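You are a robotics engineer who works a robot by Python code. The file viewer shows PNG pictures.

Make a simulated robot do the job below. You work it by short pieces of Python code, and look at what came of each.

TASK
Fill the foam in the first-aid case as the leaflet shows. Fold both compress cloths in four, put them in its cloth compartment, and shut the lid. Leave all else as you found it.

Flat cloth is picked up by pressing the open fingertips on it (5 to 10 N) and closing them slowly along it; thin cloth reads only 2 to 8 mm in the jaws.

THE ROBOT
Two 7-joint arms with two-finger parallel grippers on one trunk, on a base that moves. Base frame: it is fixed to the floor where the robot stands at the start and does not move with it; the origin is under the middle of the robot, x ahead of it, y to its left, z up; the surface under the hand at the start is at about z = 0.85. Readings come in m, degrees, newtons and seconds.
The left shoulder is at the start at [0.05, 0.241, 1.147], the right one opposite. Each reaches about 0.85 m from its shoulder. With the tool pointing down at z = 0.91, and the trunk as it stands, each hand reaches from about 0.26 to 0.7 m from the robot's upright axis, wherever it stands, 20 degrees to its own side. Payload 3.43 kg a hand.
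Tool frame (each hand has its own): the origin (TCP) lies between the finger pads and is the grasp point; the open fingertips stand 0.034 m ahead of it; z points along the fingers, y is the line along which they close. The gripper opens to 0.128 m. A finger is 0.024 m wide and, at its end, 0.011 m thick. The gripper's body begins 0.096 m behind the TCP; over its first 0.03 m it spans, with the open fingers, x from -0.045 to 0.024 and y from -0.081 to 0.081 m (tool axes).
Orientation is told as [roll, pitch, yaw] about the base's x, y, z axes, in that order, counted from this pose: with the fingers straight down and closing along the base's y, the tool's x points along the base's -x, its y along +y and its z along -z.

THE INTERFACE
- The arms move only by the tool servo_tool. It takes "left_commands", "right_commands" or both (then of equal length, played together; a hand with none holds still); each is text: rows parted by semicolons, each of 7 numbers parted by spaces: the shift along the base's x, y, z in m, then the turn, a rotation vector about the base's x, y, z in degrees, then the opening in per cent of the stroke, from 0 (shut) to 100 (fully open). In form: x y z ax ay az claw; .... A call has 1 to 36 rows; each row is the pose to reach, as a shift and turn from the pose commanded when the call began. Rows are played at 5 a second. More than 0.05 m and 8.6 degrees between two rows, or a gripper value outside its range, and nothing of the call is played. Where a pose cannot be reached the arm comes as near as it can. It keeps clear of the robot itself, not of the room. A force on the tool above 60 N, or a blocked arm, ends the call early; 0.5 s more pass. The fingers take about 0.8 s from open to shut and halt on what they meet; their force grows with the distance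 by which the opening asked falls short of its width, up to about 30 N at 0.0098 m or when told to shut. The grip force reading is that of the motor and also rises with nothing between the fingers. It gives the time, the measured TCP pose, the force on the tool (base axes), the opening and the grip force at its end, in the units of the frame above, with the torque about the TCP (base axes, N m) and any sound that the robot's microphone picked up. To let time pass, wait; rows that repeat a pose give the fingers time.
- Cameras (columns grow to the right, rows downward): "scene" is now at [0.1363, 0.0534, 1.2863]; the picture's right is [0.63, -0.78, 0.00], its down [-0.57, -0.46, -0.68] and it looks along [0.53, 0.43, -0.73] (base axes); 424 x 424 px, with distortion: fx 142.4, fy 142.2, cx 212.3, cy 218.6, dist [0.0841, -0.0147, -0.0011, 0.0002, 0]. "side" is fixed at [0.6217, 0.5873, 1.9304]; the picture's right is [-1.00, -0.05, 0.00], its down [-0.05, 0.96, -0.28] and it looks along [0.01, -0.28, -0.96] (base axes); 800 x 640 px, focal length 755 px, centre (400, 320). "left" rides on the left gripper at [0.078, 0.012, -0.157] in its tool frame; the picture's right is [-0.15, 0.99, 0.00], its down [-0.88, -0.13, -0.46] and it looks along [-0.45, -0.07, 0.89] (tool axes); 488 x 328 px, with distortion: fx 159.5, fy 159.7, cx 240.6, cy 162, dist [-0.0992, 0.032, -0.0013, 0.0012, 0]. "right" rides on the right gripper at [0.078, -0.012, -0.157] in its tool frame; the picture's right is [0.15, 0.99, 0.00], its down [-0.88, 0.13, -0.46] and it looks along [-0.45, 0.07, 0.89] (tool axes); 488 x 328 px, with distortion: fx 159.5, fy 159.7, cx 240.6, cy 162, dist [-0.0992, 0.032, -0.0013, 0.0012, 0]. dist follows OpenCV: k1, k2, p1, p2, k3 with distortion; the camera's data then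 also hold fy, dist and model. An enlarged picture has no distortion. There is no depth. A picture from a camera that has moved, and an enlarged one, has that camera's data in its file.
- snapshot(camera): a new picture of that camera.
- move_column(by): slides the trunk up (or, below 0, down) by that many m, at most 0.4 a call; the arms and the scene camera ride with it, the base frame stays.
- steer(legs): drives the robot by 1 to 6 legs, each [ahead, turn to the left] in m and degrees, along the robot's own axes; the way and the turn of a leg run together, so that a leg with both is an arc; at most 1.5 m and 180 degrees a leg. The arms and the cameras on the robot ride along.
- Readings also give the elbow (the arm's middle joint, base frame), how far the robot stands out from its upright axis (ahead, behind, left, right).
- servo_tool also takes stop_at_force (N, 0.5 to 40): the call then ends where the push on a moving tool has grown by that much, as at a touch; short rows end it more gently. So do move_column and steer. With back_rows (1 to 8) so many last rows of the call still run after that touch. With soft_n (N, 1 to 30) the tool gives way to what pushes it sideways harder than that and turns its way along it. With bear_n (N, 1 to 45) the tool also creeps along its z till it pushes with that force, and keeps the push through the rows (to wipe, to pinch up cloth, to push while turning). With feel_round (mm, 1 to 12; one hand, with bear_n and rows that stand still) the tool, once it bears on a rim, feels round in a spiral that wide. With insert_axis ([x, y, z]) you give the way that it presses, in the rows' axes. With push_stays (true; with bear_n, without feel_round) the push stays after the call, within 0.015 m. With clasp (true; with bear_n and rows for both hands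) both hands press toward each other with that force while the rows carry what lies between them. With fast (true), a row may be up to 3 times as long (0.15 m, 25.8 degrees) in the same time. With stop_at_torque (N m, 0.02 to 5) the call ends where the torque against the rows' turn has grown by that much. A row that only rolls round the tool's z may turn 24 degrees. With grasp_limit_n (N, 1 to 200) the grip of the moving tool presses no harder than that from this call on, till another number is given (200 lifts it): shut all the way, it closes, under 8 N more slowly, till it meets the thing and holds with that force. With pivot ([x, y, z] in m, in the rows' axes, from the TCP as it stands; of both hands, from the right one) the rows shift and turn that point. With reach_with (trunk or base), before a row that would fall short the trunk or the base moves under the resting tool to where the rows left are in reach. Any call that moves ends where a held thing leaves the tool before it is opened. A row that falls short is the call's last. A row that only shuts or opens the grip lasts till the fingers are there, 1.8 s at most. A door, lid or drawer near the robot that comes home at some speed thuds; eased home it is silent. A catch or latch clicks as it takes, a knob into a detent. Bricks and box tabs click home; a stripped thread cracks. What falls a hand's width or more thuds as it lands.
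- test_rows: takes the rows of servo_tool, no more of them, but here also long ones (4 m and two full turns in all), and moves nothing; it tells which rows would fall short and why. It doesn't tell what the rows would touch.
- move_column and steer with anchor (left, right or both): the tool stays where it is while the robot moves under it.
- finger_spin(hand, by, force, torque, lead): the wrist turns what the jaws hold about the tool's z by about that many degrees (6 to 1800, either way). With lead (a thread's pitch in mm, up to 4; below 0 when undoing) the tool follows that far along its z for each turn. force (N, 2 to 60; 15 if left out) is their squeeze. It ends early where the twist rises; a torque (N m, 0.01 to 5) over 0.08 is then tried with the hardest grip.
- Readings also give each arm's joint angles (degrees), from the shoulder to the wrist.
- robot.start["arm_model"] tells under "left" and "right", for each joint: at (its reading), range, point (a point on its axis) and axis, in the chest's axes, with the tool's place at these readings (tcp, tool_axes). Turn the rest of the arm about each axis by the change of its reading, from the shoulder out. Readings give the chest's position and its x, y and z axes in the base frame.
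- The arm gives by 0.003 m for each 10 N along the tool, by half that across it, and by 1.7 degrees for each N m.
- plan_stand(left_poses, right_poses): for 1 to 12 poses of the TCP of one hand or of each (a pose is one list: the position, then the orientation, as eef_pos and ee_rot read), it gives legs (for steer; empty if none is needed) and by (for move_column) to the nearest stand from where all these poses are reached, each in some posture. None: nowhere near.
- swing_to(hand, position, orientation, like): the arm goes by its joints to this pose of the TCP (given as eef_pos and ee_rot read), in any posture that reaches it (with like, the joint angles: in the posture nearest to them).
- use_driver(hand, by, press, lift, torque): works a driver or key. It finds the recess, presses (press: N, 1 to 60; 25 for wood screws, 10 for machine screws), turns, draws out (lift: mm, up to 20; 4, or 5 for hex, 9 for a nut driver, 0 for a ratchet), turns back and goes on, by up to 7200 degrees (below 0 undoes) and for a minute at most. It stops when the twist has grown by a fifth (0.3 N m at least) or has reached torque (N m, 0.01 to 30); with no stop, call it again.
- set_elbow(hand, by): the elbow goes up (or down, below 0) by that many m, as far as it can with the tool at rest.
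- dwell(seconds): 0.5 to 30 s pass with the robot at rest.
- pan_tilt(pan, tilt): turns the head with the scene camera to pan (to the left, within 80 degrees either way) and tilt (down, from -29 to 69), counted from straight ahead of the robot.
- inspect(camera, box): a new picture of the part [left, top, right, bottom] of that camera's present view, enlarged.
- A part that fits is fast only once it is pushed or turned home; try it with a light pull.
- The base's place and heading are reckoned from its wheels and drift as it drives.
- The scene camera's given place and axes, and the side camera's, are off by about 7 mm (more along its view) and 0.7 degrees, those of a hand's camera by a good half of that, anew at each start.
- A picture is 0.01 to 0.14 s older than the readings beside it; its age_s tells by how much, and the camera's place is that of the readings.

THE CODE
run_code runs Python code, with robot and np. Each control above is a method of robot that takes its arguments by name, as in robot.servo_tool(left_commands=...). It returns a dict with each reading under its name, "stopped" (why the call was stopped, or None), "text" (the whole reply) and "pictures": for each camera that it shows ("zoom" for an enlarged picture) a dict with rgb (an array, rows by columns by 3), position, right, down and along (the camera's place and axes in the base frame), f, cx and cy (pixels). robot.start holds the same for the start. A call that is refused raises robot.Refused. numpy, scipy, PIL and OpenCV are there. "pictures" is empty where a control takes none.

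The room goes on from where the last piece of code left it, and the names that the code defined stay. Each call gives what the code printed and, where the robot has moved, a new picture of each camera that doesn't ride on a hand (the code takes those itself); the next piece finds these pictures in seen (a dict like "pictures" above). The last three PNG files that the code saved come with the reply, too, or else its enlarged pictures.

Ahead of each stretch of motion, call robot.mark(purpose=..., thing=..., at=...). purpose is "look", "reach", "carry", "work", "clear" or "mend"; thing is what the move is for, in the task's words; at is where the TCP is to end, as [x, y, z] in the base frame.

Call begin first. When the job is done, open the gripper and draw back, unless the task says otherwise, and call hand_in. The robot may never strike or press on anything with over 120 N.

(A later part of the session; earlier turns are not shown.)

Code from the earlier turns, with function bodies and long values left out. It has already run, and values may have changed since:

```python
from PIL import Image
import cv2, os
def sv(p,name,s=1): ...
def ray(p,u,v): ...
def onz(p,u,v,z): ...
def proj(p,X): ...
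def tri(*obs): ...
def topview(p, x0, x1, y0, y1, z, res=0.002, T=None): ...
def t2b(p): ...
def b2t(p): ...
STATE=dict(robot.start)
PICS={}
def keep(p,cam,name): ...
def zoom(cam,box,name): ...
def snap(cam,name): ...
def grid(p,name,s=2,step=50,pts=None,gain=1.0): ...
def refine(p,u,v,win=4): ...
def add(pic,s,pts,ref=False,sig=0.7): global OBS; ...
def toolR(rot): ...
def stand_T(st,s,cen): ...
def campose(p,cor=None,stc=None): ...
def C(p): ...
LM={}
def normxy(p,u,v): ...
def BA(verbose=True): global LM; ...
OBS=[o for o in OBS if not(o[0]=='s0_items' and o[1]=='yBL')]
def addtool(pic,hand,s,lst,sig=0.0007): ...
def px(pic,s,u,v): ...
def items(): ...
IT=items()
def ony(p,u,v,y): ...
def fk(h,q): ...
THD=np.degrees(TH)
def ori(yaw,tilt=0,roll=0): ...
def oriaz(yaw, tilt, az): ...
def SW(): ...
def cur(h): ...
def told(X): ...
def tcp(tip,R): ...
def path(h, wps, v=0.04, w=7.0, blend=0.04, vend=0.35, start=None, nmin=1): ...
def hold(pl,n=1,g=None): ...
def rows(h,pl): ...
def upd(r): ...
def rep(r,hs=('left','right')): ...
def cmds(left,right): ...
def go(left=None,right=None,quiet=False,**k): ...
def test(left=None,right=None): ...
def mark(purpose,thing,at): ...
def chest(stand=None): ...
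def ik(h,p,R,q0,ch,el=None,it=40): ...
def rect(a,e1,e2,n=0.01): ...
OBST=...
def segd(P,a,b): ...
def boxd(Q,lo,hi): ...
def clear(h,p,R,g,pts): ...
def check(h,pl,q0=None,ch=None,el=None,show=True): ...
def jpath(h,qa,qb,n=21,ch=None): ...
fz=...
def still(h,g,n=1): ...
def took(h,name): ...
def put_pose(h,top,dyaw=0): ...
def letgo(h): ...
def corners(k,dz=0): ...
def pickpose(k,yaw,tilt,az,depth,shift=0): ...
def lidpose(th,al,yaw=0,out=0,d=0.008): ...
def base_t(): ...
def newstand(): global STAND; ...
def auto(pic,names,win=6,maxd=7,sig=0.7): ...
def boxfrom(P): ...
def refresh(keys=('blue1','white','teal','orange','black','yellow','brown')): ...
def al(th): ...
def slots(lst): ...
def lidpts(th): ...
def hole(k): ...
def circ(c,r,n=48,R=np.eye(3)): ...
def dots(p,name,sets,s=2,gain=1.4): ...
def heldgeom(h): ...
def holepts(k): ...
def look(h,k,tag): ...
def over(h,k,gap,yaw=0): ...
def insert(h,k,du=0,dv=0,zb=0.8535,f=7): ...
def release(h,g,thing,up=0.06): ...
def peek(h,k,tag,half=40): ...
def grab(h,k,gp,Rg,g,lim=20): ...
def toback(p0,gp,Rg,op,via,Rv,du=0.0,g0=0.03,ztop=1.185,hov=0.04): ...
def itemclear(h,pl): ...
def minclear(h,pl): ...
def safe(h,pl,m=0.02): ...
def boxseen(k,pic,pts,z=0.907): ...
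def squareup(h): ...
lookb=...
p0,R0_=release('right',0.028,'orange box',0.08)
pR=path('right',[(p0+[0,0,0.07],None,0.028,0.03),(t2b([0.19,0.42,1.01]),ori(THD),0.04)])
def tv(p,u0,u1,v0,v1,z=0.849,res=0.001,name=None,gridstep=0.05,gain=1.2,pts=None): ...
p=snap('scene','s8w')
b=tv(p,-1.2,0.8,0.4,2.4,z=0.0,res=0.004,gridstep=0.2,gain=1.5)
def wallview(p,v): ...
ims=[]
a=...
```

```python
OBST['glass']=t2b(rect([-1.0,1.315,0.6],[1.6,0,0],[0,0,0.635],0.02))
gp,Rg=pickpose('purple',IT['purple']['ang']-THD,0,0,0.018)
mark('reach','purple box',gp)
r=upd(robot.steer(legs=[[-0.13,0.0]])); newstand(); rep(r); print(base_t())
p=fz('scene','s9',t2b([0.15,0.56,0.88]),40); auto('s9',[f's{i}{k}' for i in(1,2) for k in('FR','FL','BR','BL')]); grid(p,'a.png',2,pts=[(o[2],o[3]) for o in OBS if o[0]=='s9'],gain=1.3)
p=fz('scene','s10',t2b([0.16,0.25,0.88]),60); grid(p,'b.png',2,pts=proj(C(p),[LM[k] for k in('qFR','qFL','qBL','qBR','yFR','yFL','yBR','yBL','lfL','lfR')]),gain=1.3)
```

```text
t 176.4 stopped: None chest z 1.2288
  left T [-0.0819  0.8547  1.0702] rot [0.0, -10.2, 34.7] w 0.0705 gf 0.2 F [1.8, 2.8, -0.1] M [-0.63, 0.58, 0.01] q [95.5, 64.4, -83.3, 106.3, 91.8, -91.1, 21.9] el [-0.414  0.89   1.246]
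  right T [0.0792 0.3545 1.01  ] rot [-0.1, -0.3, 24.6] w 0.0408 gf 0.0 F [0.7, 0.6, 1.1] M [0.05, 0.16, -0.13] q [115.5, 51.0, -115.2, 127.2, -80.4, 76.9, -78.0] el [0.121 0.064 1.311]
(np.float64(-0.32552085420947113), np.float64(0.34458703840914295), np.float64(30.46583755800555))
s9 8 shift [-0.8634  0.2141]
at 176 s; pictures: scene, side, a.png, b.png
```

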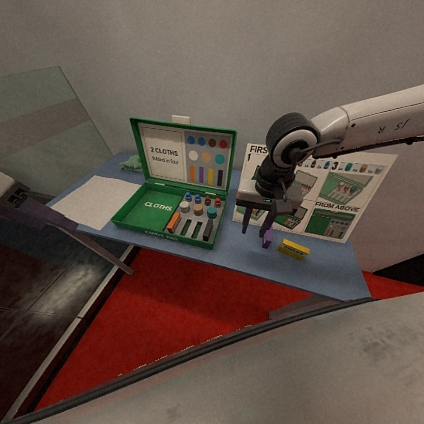

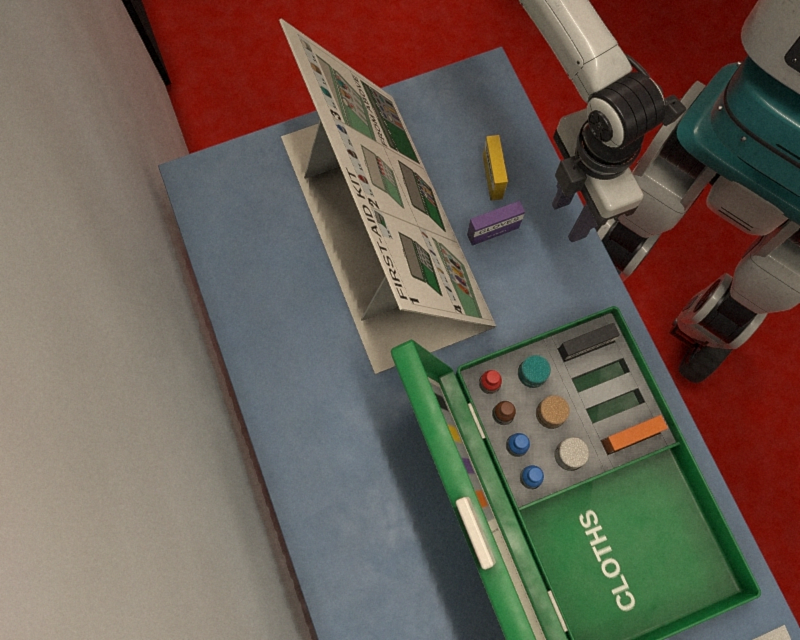

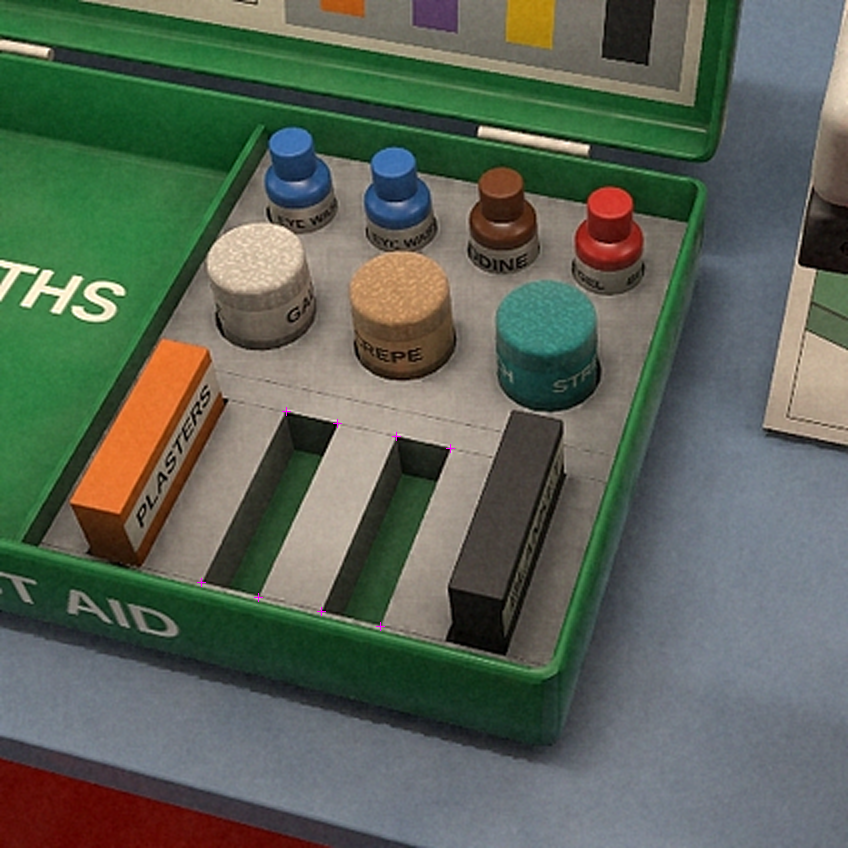

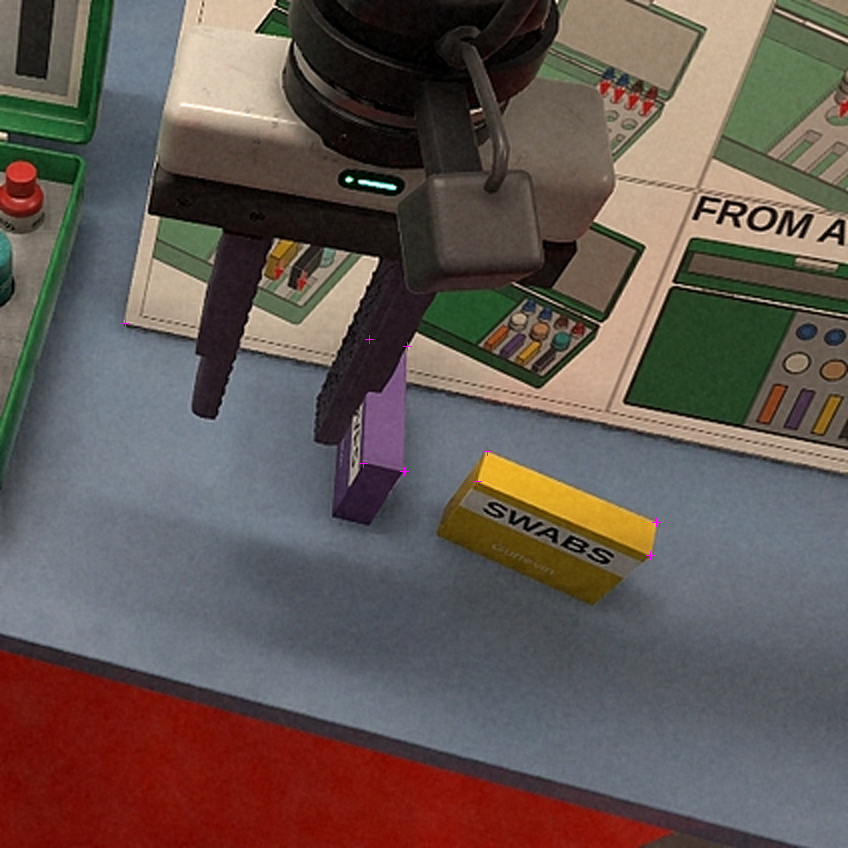

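```python
add('s10',2,dict(yBL=(487,452),yFL=(477,482),yBR=(657,522),yFR=(650,556),qFR=(404,471),qFL=(362,464),lfL=(124,323)))
BA(); IT['purple']=boxfrom([LM[k] for k in('qFR','qFL','qBL','qBR')]); refresh(['yellow'])
gp,Rg=pickpose('purple',IT['purple']['ang']-THD,0,0,0.018)
pR=path('right',[(gp+[0,0,0.065],Rg,0.04,0.025),(gp+[0,0,0.035],Rg,0.04)])
if safe('right',pR):
    mark('reach','purple box',gp); r=go(right=pR); peek('right','purple','g9',50)
```

```text
rms 0.49 tool [ 0.   0.1  0.3 -0.1  0.1  0.3 -0.3 -0.4  0.5  0.4  0.6 -0.4 -1.5 -0.  -2.  -0.  -0.5 -0.4 -0.2  0.1]
  big s1 yFL [ 2.9 -0.9]
  big l8 xiFL [-2.1 -1.9]
scene [ 0.12 -0.46  0.39] [-1.1  0.5  5.2]
side [ 0.25 -0.23 -0.27] [-0.  -6.   5.5]
left [ 0.01 -0.3  -0.03] [-2.9 -1.3  0.2]
right [-0.22  0.01  0.14] [ 1.8 -1.  -5.7]
stand 1 [-0.3 -0.8] 0.37
stand 2 [ 1.  -1.6] 0.38
right 5 rows ikerr 0.0000 {'leaflet': (0.077, 'fing', 4), 'wall': (0.413, 'wrist', 4), 'lid': (0.184, 'body', 4), 'glass': (0.908, 'body', 0)} q [ 111.   65. -122.  121.  -89.   75.  -96.] elbow [0.099 0.    1.273] 
     qmin [ 111.   54. -122.  121.  -89.   75.  -96.] qmax [ 115.   65. -116.  127.  -81.   79.  -81.]
safe True
t 178.2 stopped: None chest z 1.2295
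  right T [0.1479 0.2862 0.9589] rot [0.0, -0.1, 24.6] w 0.0408 gf 0.0 F [-0.5, 2.2, 0.5] M [-0.21, -0.07, -0.11] q [111.2, 64.9, -121.8, 121.3, -88.9, 74.8, -95.8] el [ 0.099 -0.001  1.273]
  > right joints allow a turn about the tool's z of: [260.0, -70.0]
at 178 s; pictures: scene, side, a.png
```

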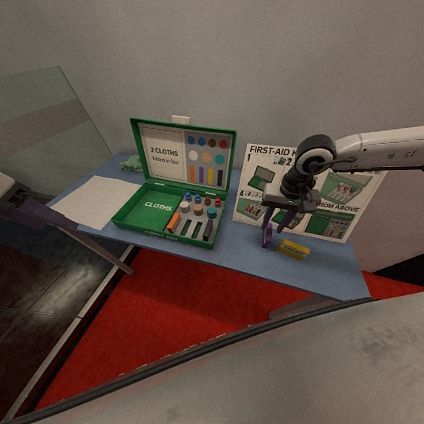

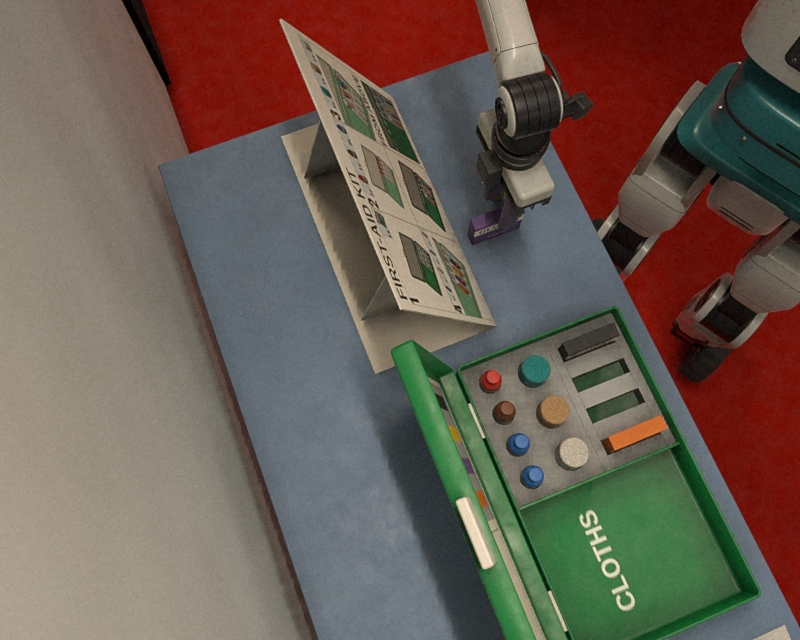

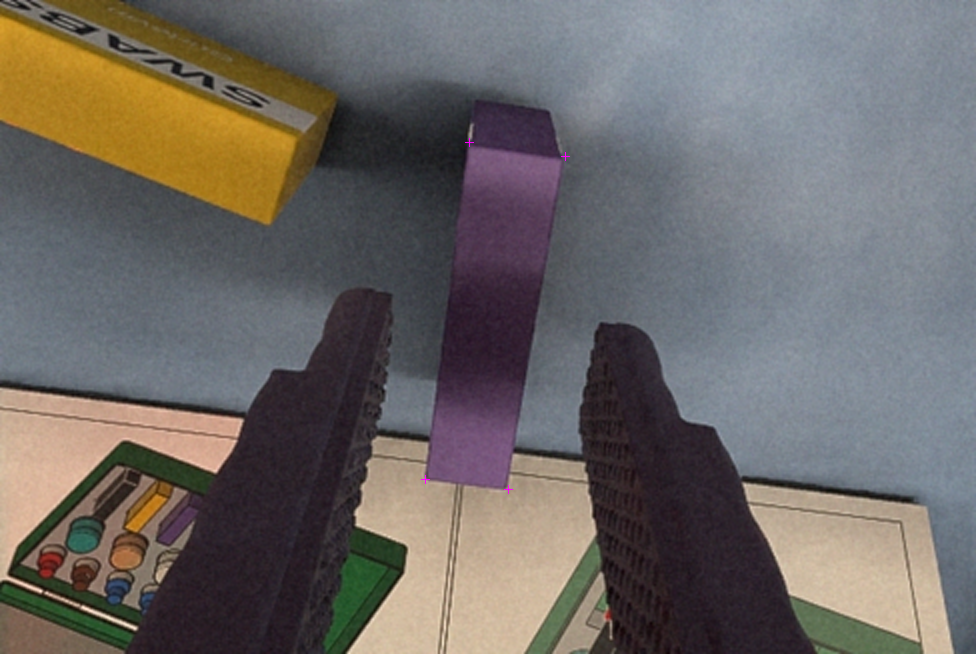

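```python
boxseen('purple','g9',[(468,145),(563,157),(508,489),(425,479)])
gp,Rg=pickpose('purple',(IT['purple']['ang']-THD),0,0,0.018)
if grab('right','purple',gp,Rg,0.038):
    squareup('right'); p1,R1=over('right','s2',0.007); p0,R0_=cur('right')
    pR=path('right',[(p0+[0,0,0.09],None,0,0.03),(p1+[0,0,0.05],R1,0,0.02),(p1,R1,0)],vend=0.2)
    if safe('right',pR):
        mark('carry','purple box',p1-[0,0,0.03]); r=go(right=pR); lookb('right','s2','i10')
```

```text
purple [0.1481 0.2864 0.907 ] 25.130576383192363
t 180.5 stopped: None chest z 1.2295
  right T [0.1491 0.287  0.9232] rot [-0.1, 0.3, 24.6] w 0.0189 gf 16.6 F [0.2, 0.8, 1.8] M [0.0, -0.16, -0.04] q [106.0, 63.4, -123.1, 119.3, -92.6, 70.4, -95.2] el [0.105 0.009 1.262]
  > right joints allow a turn about the tool's z of: [260.0, -70.0]
right purple top in tool [ 0.0009 -0.0006  0.0162]
right 14 rows ikerr 0.0000 {'leaflet': (0.066, 'fing', 0), 'wall': (0.41, 'wrist', 1), 'lid': (0.166, 'body', 4), 'glass': (0.647, 'body', 11)} q [  99.    5. -110.   73.  -74.   75.  -86.] elbow [0.108 0.312 1.274] 
     qmin [  99.    5. -122.   73.  -91.   73.  -97.] qmax [ 116.   65. -108.  121.  -72.   81.  -83.]
item clearance {'leaflet': (0.023, 0), 'wall': (0.432, 1), 'lid': (0.142, 6), 'glass': (0.703, 13)}
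safe True
t 183.7 stopped: None chest z 1.229
  right T [0.1022 0.6033 0.9618] rot [-0.1, 0.3, 24.6] w 0.0189 gf 16.8 F [0.6, 0.7, 2.9] M [-0.06, 0.01, -0.08] q [99.4, 5.1, -110.3, 72.9, -74.6, 74.6, -85.6] el [0.107 0.313 1.273]
  > right joints allow a turn about the tool's z of: [270.0, -80.0]
bottom [0.1013 0.6032 0.8866] hole [0.1021 0.6024 0.8799]
at 184 s; pictures: scene, side, a.png, b.png, c.png
```

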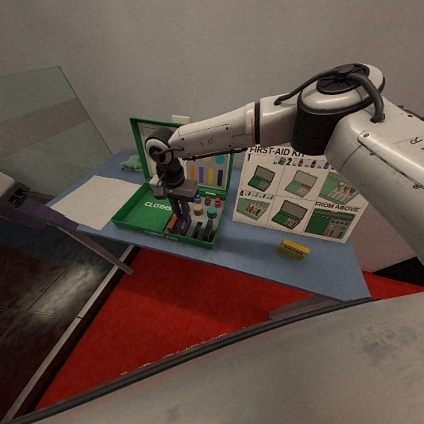

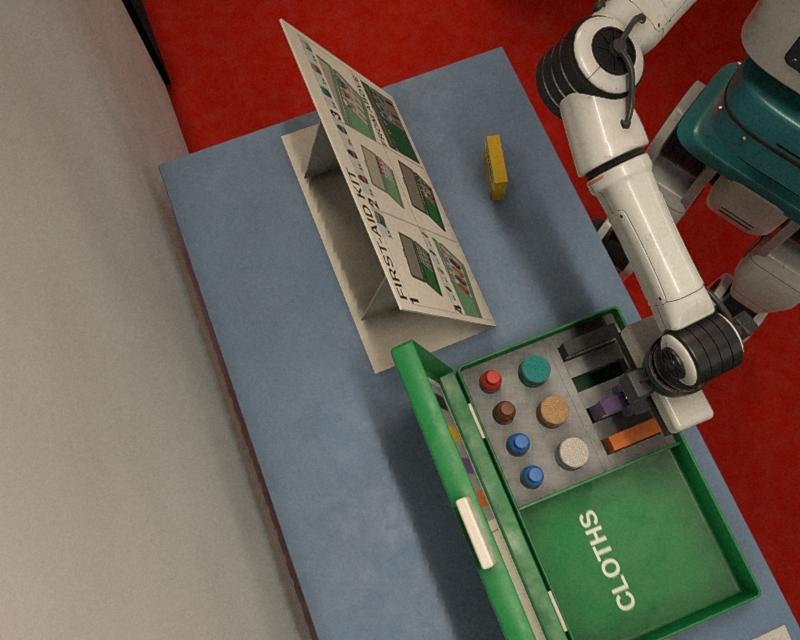

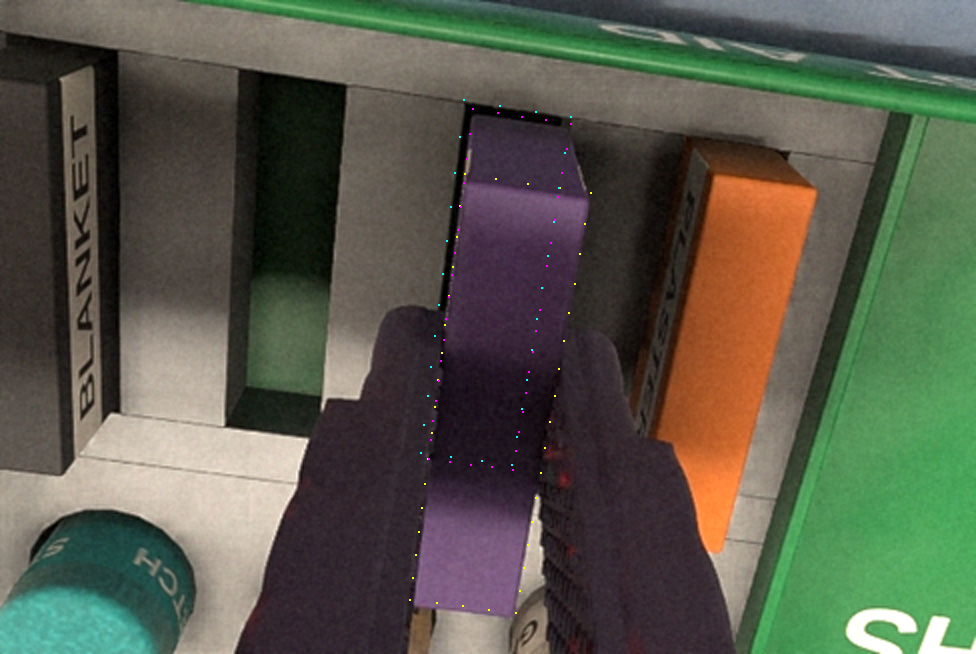

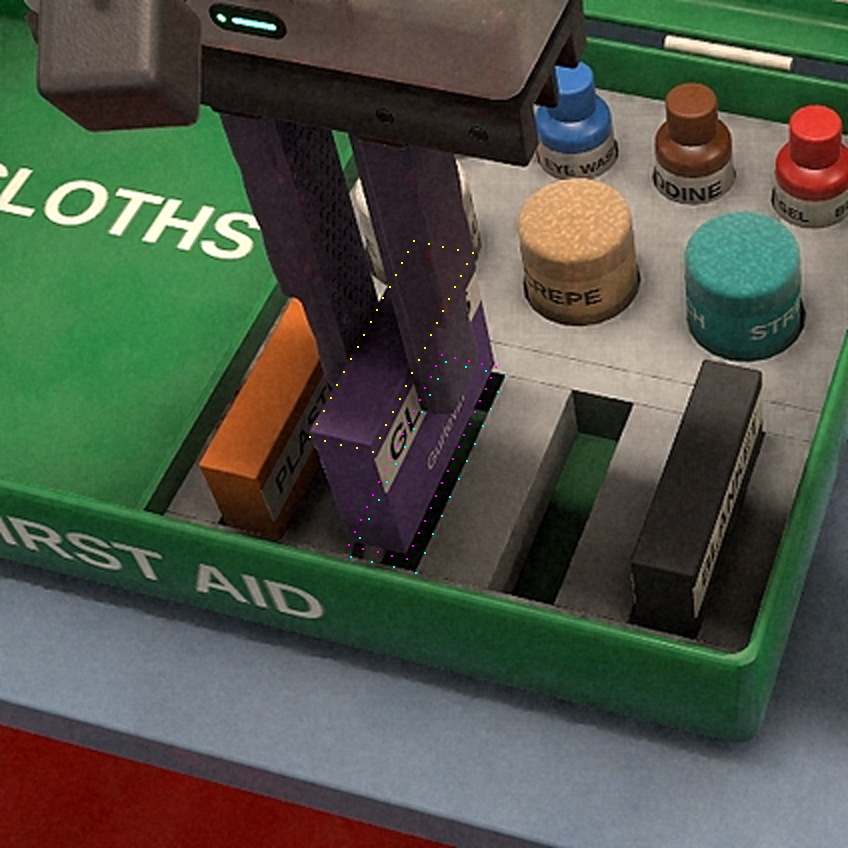

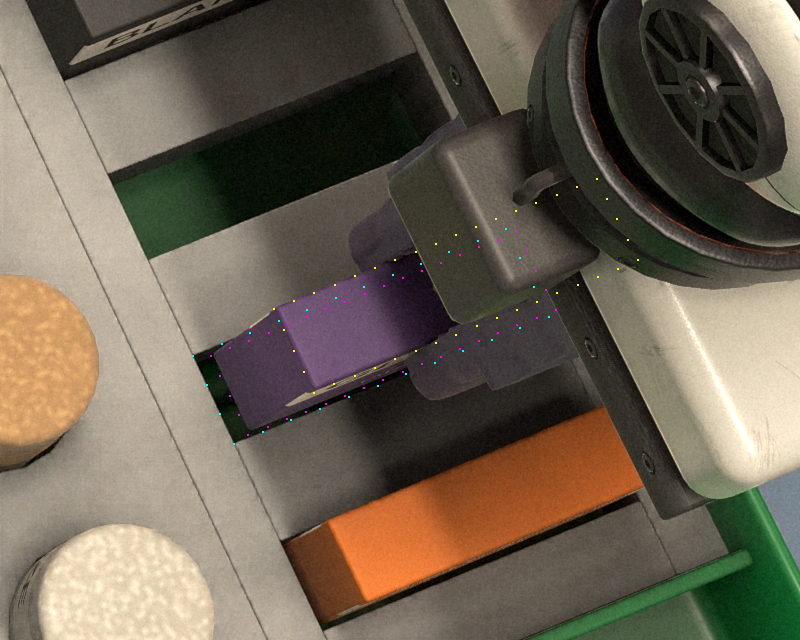

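```python
r=insert('right','s2',du=-0.0002,dv=0.0001,zb=0.8535)
if heldgeom('right')[1][2]<0.857:
    p0,R0_=release('right',0.028,'purple box')
    yb=IT['yellow']['ang']-THD-180; gp,Rg=pickpose('yellow',yb,0,0,0.018)
    pR=path('right',[(p0+[0,0,0.065],None,0.028,0.025),(gp+[0,0,0.07],Rg,0.04,0.025),(gp+[0,0,0.035],Rg,0.04)],w=8)
    if safe('right',pR):
        mark('reach','yellow box',gp); r=go(right=pR); peek('right','yellow','g10',50)
```

```text
t 185.6 stopped: None chest z 1.229
  right T [0.1027 0.6022 0.9288] rot [-0.1, 0.2, 24.6] w 0.0189 gf 17.0 F [1.3, 0.4, 2.3] M [0.2, 0.18, -0.06] q [96.1, 4.6, -111.9, 72.1, -76.8, 71.8, -85.5] el [0.109 0.316 1.254]
  > right joints allow a turn about the tool's z of: [270.0, -80.0]
bottom now [0.1019 0.6021 0.8536]
right 17 rows ikerr 0.0000 {'leaflet': (0.086, 'fing', 16), 'wall': (0.43, 'upper', 6), 'lid': (0.158, 'body', 6), 'glass': (0.647, 'body', 0)} q [ 127.   87. -135.  133.  -95.   82.    1.] elbow [ 0.026 -0.084  1.237] 
     qmin [  98.    5. -135.   73.  -95.   71.  -85.] qmax [ 130.   87. -109.  134.  -73.   86.    1.]
safe True
t 190.1 stopped: None chest z 1.2289
  right T [0.1113 0.2001 0.9592] rot [0.1, 0.1, -79.8] w 0.0408 gf 0.1 F [0.8, 0.2, 1.6] M [0.14, 0.28, -0.05] q [116.7, 87.4, -125.0, 133.7, -95.0, 83.1, 1.1] el [ 0.024 -0.086  1.232]
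  > right joints allow a turn about the tool's z of: [170.0, -170.0]
at 190 s; pictures: scene, side, a.png
```

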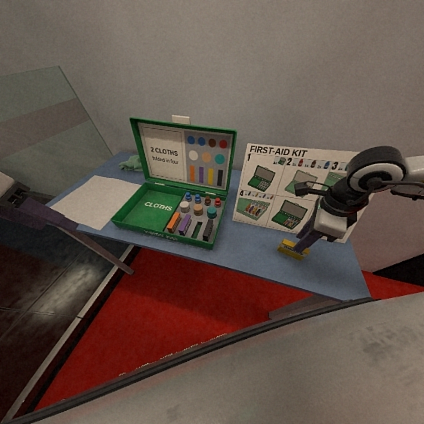

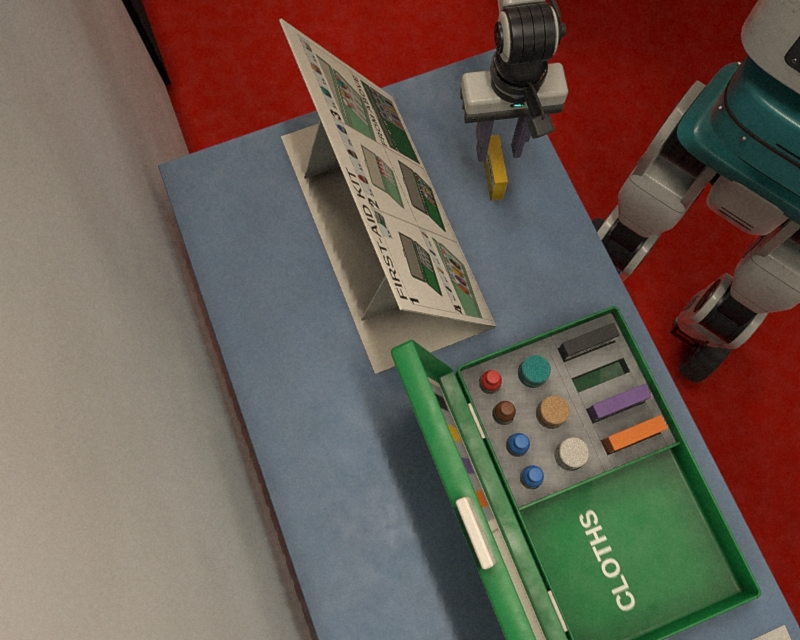

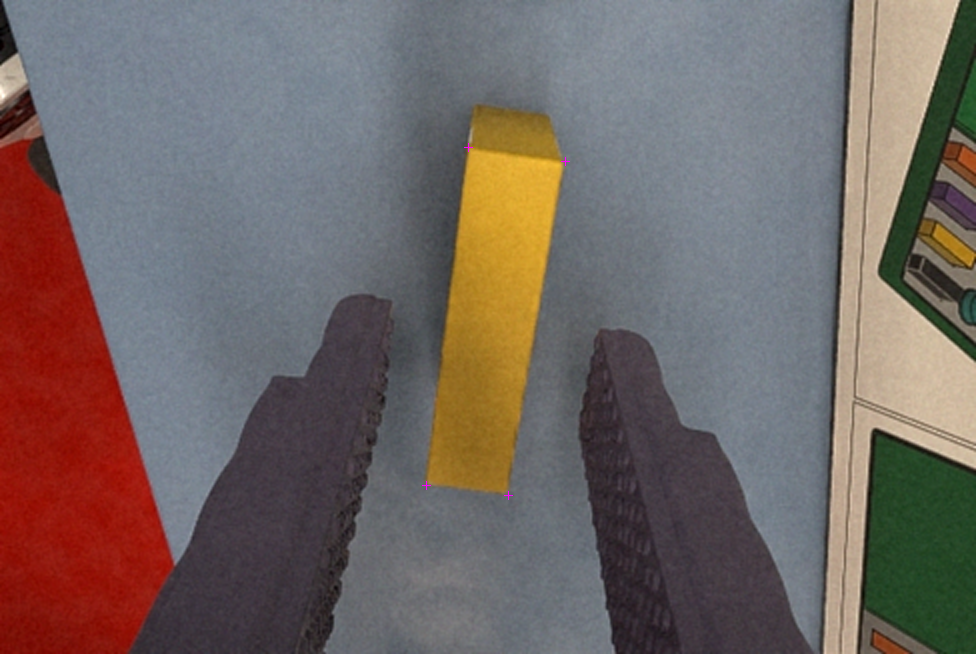

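```python
boxseen('yellow','g10',[(468,148),(563,161),(508,493),(427,484)])
yb=IT['yellow']['ang']-THD-180; gp,Rg=pickpose('yellow',yb,0,0,0.018)
if grab('right','yellow',gp,Rg,0.038):
    squareup('right'); p1,R1=over('right','s1',0.007); p0,R0_=cur('right')
    pR=path('right',[(p0+[0,0,0.09],None,0,0.03),(p1+[0,0,0.05],R1,0,0.02),(p1,R1,0)],vend=0.2,w=8)
    if safe('right',pR):
        mark('carry','yellow box',p1-[0,0,0.03]); r=go(right=pR); lookb('right','s1','i11')
```

```text
yellow [0.1116 0.2007 0.907 ] 100.84970954682777
t 192.5 stopped: None chest z 1.2288
  right T [0.1118 0.2008 0.923 ] rot [0.0, 0.0, -79.3] w 0.0189 gf 16.6 F [1.1, 2.4, 1.0] M [-0.21, 0.22, -0.21] q [111.2, 85.3, -127.8, 132.1, -100.1, 76.6, 1.8] el [ 0.032 -0.08   1.232]
  > right joints allow a turn about the tool's z of: [170.0, -170.0]
right yellow top in tool [-0.0002 -0.0002  0.016 ]
right 19 rows ikerr 0.0000 {'leaflet': (0.093, 'fing', 0), 'wall': (0.427, 'upper', 12), 'lid': (0.165, 'body', 11), 'glass': (0.694, 'body', 16)} q [  99.   15. -108.   86.  -80.   75.  -81.] elbow [0.129 0.265 1.272] 
     qmin [  99.   15. -126.   86.  -98.   75.  -81.] qmax [ 121.   87. -106.  134.  -76.   90.    1.]
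item clearance {'leaflet': (0.077, 0), 'wall': (0.475, 13), 'lid': (0.16, 18), 'glass': (0.749, 16)}
safe True
t 196.6 stopped: None chest z 1.2298
  right T [0.1021 0.556  0.9617] rot [-0.1, -0.1, 24.4] w 0.0189 gf 16.7 F [-0.3, 1.3, 0.7] M [0.01, -0.05, 0.0] q [97.4, 15.0, -105.8, 85.9, -81.8, 76.9, -80.4] el [0.13  0.264 1.263]
  > right joints allow a turn about the tool's z of: [270.0, -90.0]
bottom [0.1024 0.5559 0.8867] hole [0.1022 0.5554 0.8799]
at 197 s; pictures: scene, side, a.png, b.png, c.png
```

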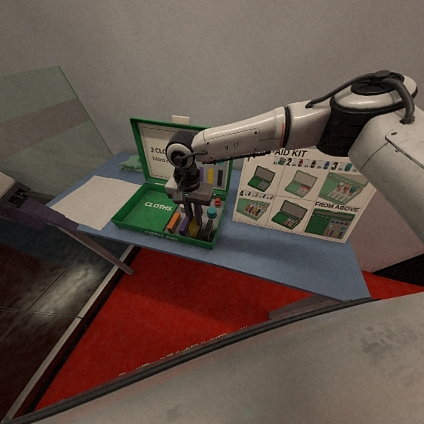

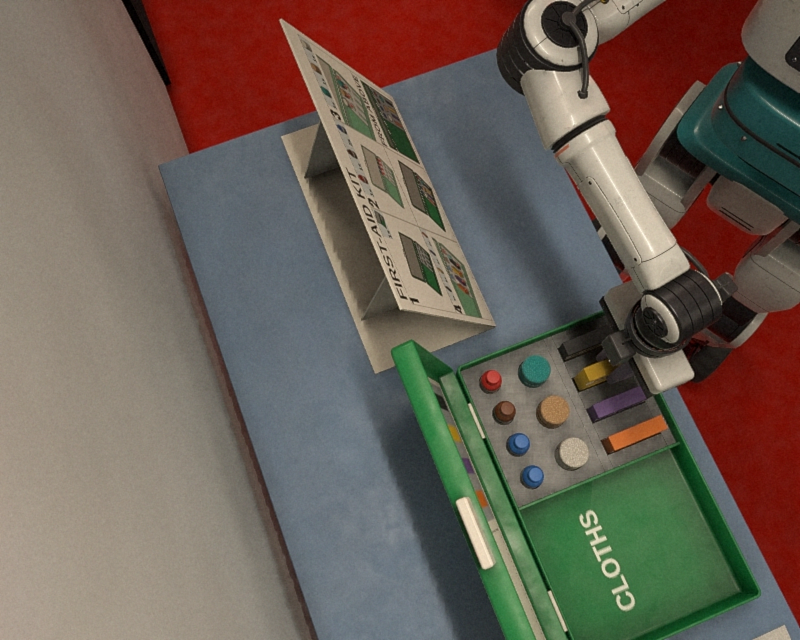

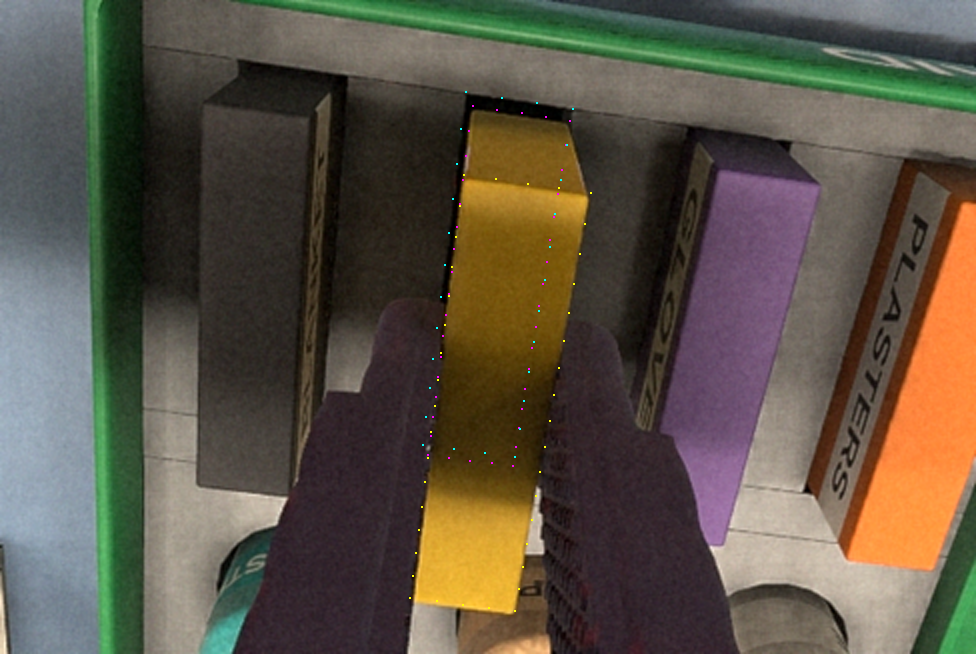

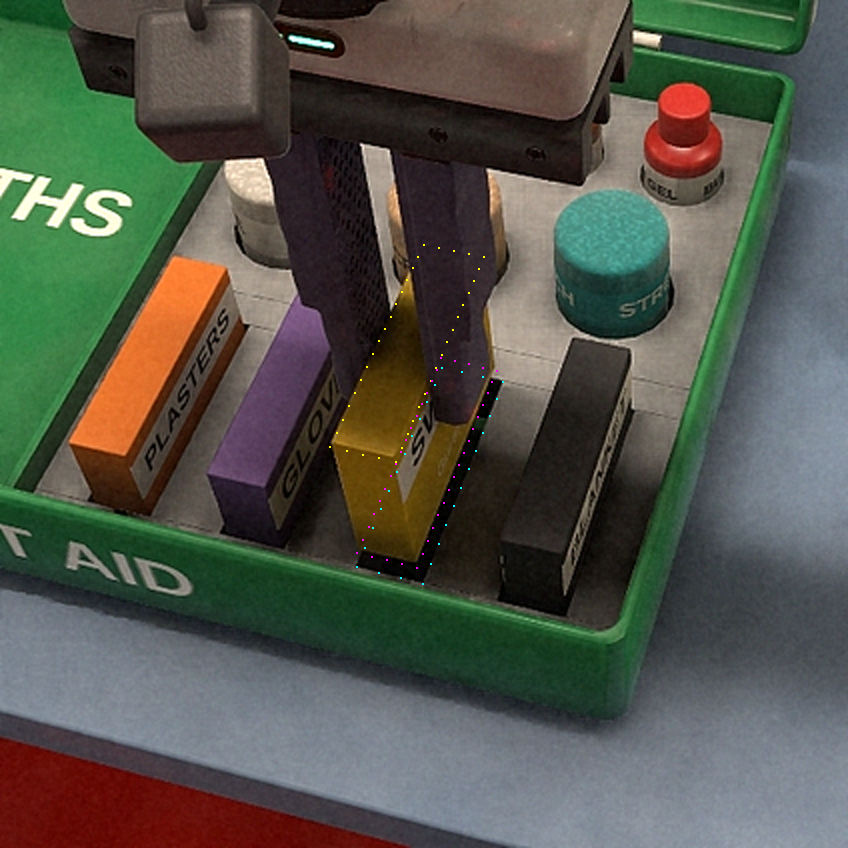

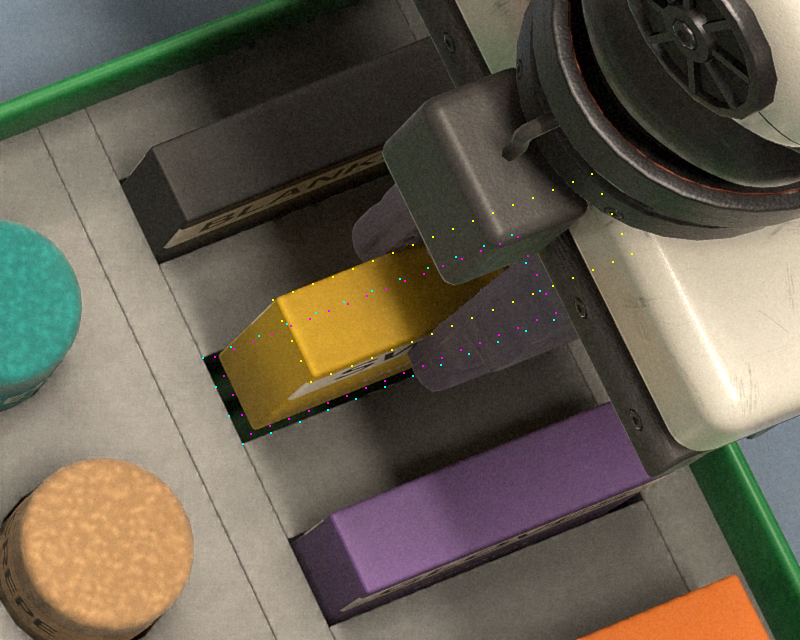

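```python
r=insert('right','s1',du=0.0,dv=0.0,zb=0.8535)
assert heldgeom('right')[1][2]<0.857
p0,R0_=release('right',0.028,'yellow box',0.1)
def swivel_elbow(S,W,sw,h):
    d=W-S; L=np.linalg.norm(d); a=d/L
    if L>0.606 or L<0.225: return None
    x=(0.3106**2-0.3006**2+L*L)/(2*L); rr=np.sqrt(max(0.3106**2-x*x,0))
    side=np.cross([0,0,1.],a); side/=np.linalg.norm(side); up=np.cross(a,side)
    if h=='right': side=-side
    return S+a*x+rr*(np.cos(np.radians(sw))*side+np.sin(np.radians(sw))*up)
def evalstand(u,v,phi,z=1.229):
    c,s=np.cos(np.radians(phi)),np.sin(np.radians(phi)); out=[]
    SL=np.array([u+.05*c-.241*s,v+.05*s+.241*c,z]); SR=np.array([u+.05*c+.241*s,v+.05*s-.241*c,z])
    L=[np.linalg.norm(np.array([a,b,1.118])-SL) for a,b in[(0.04,1.2),(0.3,1.2),(0.04,1.09),(0.45,1.1),(0.55,1.1),(0.17,0.8)]]
    Rr=[np.linalg.norm(np.array([a,b,1.118])-SR) for a,b in[(0.04,0.97),(0.3,0.97),(0.17,1.09),(0.1,0.8),(0.03,0.68),(0.45,1.02)]]
    e=[]
    for sw in(0,40):
        E=[swivel_elbow(SL,np.array([a,b,1.118]),sw,'left') for a,b in[(0.04,1.2),(0.2,1.2),(0.3,1.2),(0.4,1.1)]]
        e.append(max(x[1] for x in E if x is not None))
    print((u,v,phi),'L',np.round(L,2),'R',np.round(Rr,2),'elbow v',np.round(e,3))
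for st in[(-0.17,0.70,0),(-0.17,0.75,0),(-0.17,0.8,0),(-0.19,0.7,15),(-0.19,0.75,15),(-0.19,0.8,15),(-0.21,0.7,30),(-0.21,0.75,30),(-0.21,0.8,30),(-0.23,0.75,45),(-0.23,0.85,45),(-0.19,0.8,-15)]: evalstand(*st)
```

```text
t 198.4 stopped: None chest z 1.2298
  right T [0.1026 0.5558 0.9287] rot [-0.1, -0.2, 24.3] w 0.0189 gf 16.6 F [-0.7, 1.7, 2.3] M [-0.17, -0.11, -0.03] q [94.1, 14.4, -107.5, 84.9, -84.6, 74.1, -80.2] el [0.131 0.268 1.246]
  > right joints allow a turn about the tool's z of: [270.0, -90.0]
bottom now [0.1031 0.5556 0.8537]
(-0.17, 0.7, 0) L [0.32 0.51 0.25 0.6  0.7  0.34] R [0.55 0.67 0.7  0.42 0.29 0.81] elbow v [1.245 1.231]
(-0.17, 0.75, 0) L [0.29 0.48 0.22 0.59 0.69 0.36] R [0.5  0.63 0.66 0.38 0.25 0.77] elbow v [1.294 1.283]
(-0.17, 0.8, 0) L [0.25 0.46 0.2  0.58 0.68 0.39] R [0.45 0.6  0.62 0.34 0.22 0.74] elbow v [1.34  1.335]
(-0.19, 0.7, 15) L [0.37 0.58 0.3  0.68 0.78 0.42] R [0.52 0.63 0.67 0.38 0.25 0.76] elbow v [1.247 1.242]
(-0.19, 0.75, 15) L [0.34 0.56 0.28 0.67 0.77 0.44] R [0.47 0.59 0.62 0.34 0.22 0.73] elbow v [1.299 1.288]
(-0.19, 0.8, 15) L [0.31 0.54 0.27 0.67 0.76 0.46] R [0.42 0.56 0.58 0.3  0.19 0.7 ] elbow v [1.35  1.331]
(-0.21, 0.7, 30) L [0.44 0.65 0.38 0.76 0.86 0.49] R [0.47 0.58 0.62 0.34 0.21 0.72] elbow v [1.237 1.22 ]
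(-0.21, 0.75, 30) L [0.41 0.64 0.36 0.75 0.85 0.51] R [0.43 0.54 0.58 0.3  0.18 0.68] elbow v [1.286 1.263]
(-0.21, 0.8, 30) L [0.38 0.62 0.35 0.75 0.85 0.53] R [0.38 0.51 0.53 0.26 0.15 0.65] elbow v [1.332 1.303]
(-0.23, 0.75, 45) L [0.49 0.72 0.44 0.84 0.93 0.57] R [0.38 0.49 0.53 0.25 0.14 0.63] elbow v [1.24  1.217]
(-0.23, 0.85, 45) L [0.44 0.69 0.42 0.82 0.92 0.6 ] R [0.29 0.43 0.44 0.19 0.13 0.57] elbow v [1.328 1.293]
(-0.19, 0.8, -15) L [0.24 0.43 0.18 0.55 0.64 0.35] R [0.49 0.66 0.66 0.41 0.29 0.81] elbow v [1.325 1.306]
at 199 s; pictures: scene, side
```

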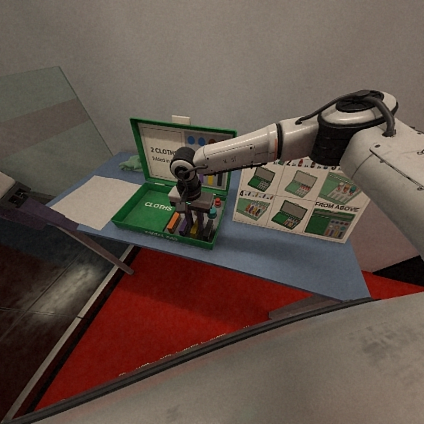

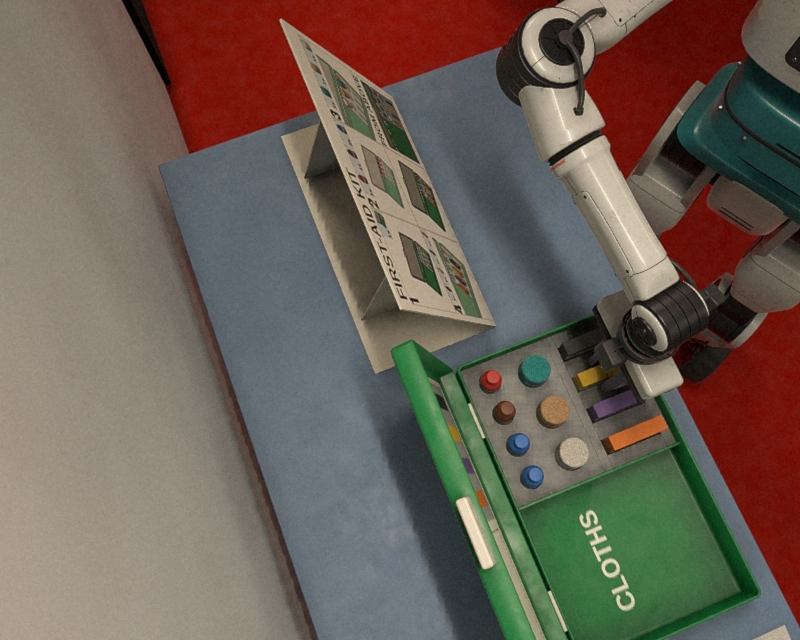

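```python
def rob2w(x,y,z):
    c,Rc=chest(); P=c+Rc@np.array([x,y,0]); P[2]=z; return P
hd=base_t()[2]+THD
p0,R0_=cur('right')
pR=path('right',[(p0+[0,0,0.07],None,0.028,0.03),(rob2w(0.39,-0.04,1.03),ori(hd-60),0.045)])
pL=path('left',[(rob2w(0.37,0.23,1.03),ori(hd+30),0.045)])
qR=check('right',pR); qL=check('left',pL)
qL2,e,pts=ik('left',pL[-1][0],pL[-1][1],qL,chest(),el=0.17,it=100); print(qL2.round(0),e,pts[3][2])
def simlegs(legs,st=None,n=12):
    u,v,ph=st or base_t(); out=[]
    for L,T in legs:
        for i in range(n):
            m=np.radians(ph+T/n/2); u+=L/n*np.cos(m); v+=L/n*np.sin(m); ph+=T/n; out.append((u,v,ph))
    return out
def sweep(legs,qs,z=1.229,n=8):
    w={}; sup=1
    for u,v,ph in simlegs(legs,n=n):
        c,Rc=chest((u,v,ph,z)); a=np.radians(ph); sup=min(sup,-u-max(0.06*abs(np.cos(a))+0.2*abs(np.sin(a)),0.1*abs(np.cos(a))+0.13*abs(np.sin(a))))
        for h,q in qs.items():
            x,R,pts,_=fk(h,q)
            for nm,(d,k) in clear(h,Rc@x+c,Rc@R,0.05,(Rc@pts.T).T+c).items():
                if (h,nm) not in w or d<w[h,nm][0]: w[h,nm]=(round(float(d),3),k)
    print('end',np.round((u,v,ph),3),'hip gap %.3f'%sup,{k:x for k,x in w.items() if x[0]<0.15})
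from scipy.optimize import fsolve
def solvelegs(goal,a=58,L1=0.06):
    ph=base_t()[2]
    f=lambda x:np.array(simlegs([[L1,a],[x[0],0],[x[1],goal[2]-ph-a]],n=40)[-1][:2])-goal[:2]
    x=fsolve(f,[0.2,0.15]); return [[L1,a],[float(x[0]),0.0],[float(x[1]),float(goal[2]-ph-a)]]
for a in(50,55,60):
    legs=solvelegs(np.array([-0.205,0.745,10]),a); print(np.round(legs,3)); sweep(legs,{'left':qL2,'right':qR})
```

```text
right 8 rows ikerr 0.0000 {'leaflet': (0.142, 'fing', 0), 'wall': (0.434, 'upper', 0), 'lid': (0.181, 'body', 0), 'glass': (0.694, 'body', 1)} q [ 108.   20. -103.  107.  -76.   80.  -37.] elbow [0.129 0.231 1.315] 
     qmin [  96.   15. -107.   86.  -83.   76.  -80.] qmax [ 108.   20. -103.  107.  -76.   80.  -37.]
left 10 rows ikerr 0.0000 {'leaflet': (0.431, 'fing', 9), 'wall': (0.657, 'body', 3), 'lid': (0.377, 'fing', 1), 'glass': (0.371, 'upper', 0)} q [ 94.  58. -87. 124.  95. -94.  96.] elbow [-0.382  0.888  1.242] 
     qmin [ 94.  58. -87. 108.  92. -94.  26.] qmax [ 95.  64. -84. 124.  95. -91.  96.]
[ 141.   44. -143.  124.  114.  -62.   87.] 2.42680217910085e-07 1.399789961390217
[[  0.06   50.   ]
 [  0.323   0.   ]
 [  0.052 -70.484]]
end [-0.205  0.745 10.   ] hip gap 0.029 {('left', 'glass'): (0.095, 'wrist'), ('right', 'lid'): (0.086, 'body')}
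[[  0.06   55.   ]
 [  0.278   0.   ]
 [  0.109 -75.484]]
end [-0.205  0.745 10.   ] hip gap 0.059 {('left', 'glass'): (0.109, 'body'), ('right', 'lid'): (0.086, 'body')}
[[  0.06   60.   ]
 [  0.238   0.   ]
 [  0.16  -80.484]]
end [-0.205  0.745 10.   ] hip gap 0.081 {('left', 'glass'): (0.116, 'body'), ('right', 'lid'): (0.085, 'body')}
at 199 s; pictures: none, as the robot has not moved
```

```python
mark('clear','yellow box',pR[-1][0]); r=go(pL,pR)
mark('reach','white compress cloth',t2b([0.04,1.22,0.9]))
r=upd(robot.set_elbow(hand='left',by=0.125)); rep(r,['left'])
legs=solvelegs(np.array([-0.205,0.745,10]),60); sweep(legs,{h:STATE[h+'_joint angles'] for h in('left','right')})
p=zoom('side',[440,295,700,510],'d_full'); grid(p,'c.png',1.2,gain=1.3)
r=upd(robot.steer(legs=legs)); newstand(); rep(r); print(base_t())
r=upd(robot.pan_tilt(pan=25,tilt=52))
p=snap('scene','s11'); grid(p,'a.png',2.4,pts=proj(C(p),[LM[k] for k in('h0','h3','r2','lfL','lfTL')]),gain=1.2)
```

```text
t 202.2 stopped: None chest z 1.2283
  left T [-0.1253  0.7329  1.0298] rot [-0.2, 0.0, 84.7] w 0.0454 gf 0.0 F [0.1, 3.6, 0.9] M [-0.65, -0.05, 0.01] q [92.5, 58.4, -85.2, 123.7, 95.0, -94.9, 95.2] el [-0.382  0.888  1.238]
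  right T [0.0289 0.5088 1.0297] rot [0.3, 0.2, -5.1] w 0.0437 gf 0.1 F [1.2, 3.1, 0.8] M [-0.42, 0.11, 0.02] q [108.2, 20.8, -103.0, 107.1, -75.5, 78.9, -36.9] el [0.129 0.228 1.317]
  > left joints allow a turn about the tool's z of: [260.0, -70.0]
  > right joints allow a turn about the tool's z of: [240.0, -130.0]
t 203.8 stopped: None chest z 1.2285
  left T [-0.1253  0.7321  1.03  ] rot [-0.1, 0.0, 84.7] w 0.0454 gf 0.1 F [1.4, 2.0, -0.8] M [-0.53, 0.26, 0.02] q [135.1, 48.4, -135.7, 123.8, 109.9, -67.9, 89.4] el [-0.38   0.853  1.372]
end [-0.205  0.745 10.   ] hip gap 0.081 {('left', 'glass'): (0.097, 'upper'), ('right', 'lid'): (0.086, 'body')}
t 211.7 stopped: None chest z 1.2285
  left T [0.1153 1.0415 1.0296] rot [-0.1, 0.1, 65.1] w 0.0454 gf 0.1 F [-0.3, 2.7, -1.8] M [-0.5, -0.2, 0.24] q [134.8, 48.6, -135.4, 123.8, 109.8, -68.2, 89.6] el [-0.083  1.242  1.37 ]
  right T [0.1849 0.7792 1.0298] rot [0.1, 0.0, -24.9] w 0.0437 gf 0.0 F [0.2, 1.2, -0.4] M [-0.08, -0.18, -0.08] q [108.1, 20.6, -103.0, 106.8, -75.4, 79.1, -36.9] el [0.185 0.482 1.317]
(np.float64(-0.20104757422410693), np.float64(0.7468787732941813), np.float64(10.884089231510618))
at 213 s; pictures: scene, side, c.png, a.png
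```

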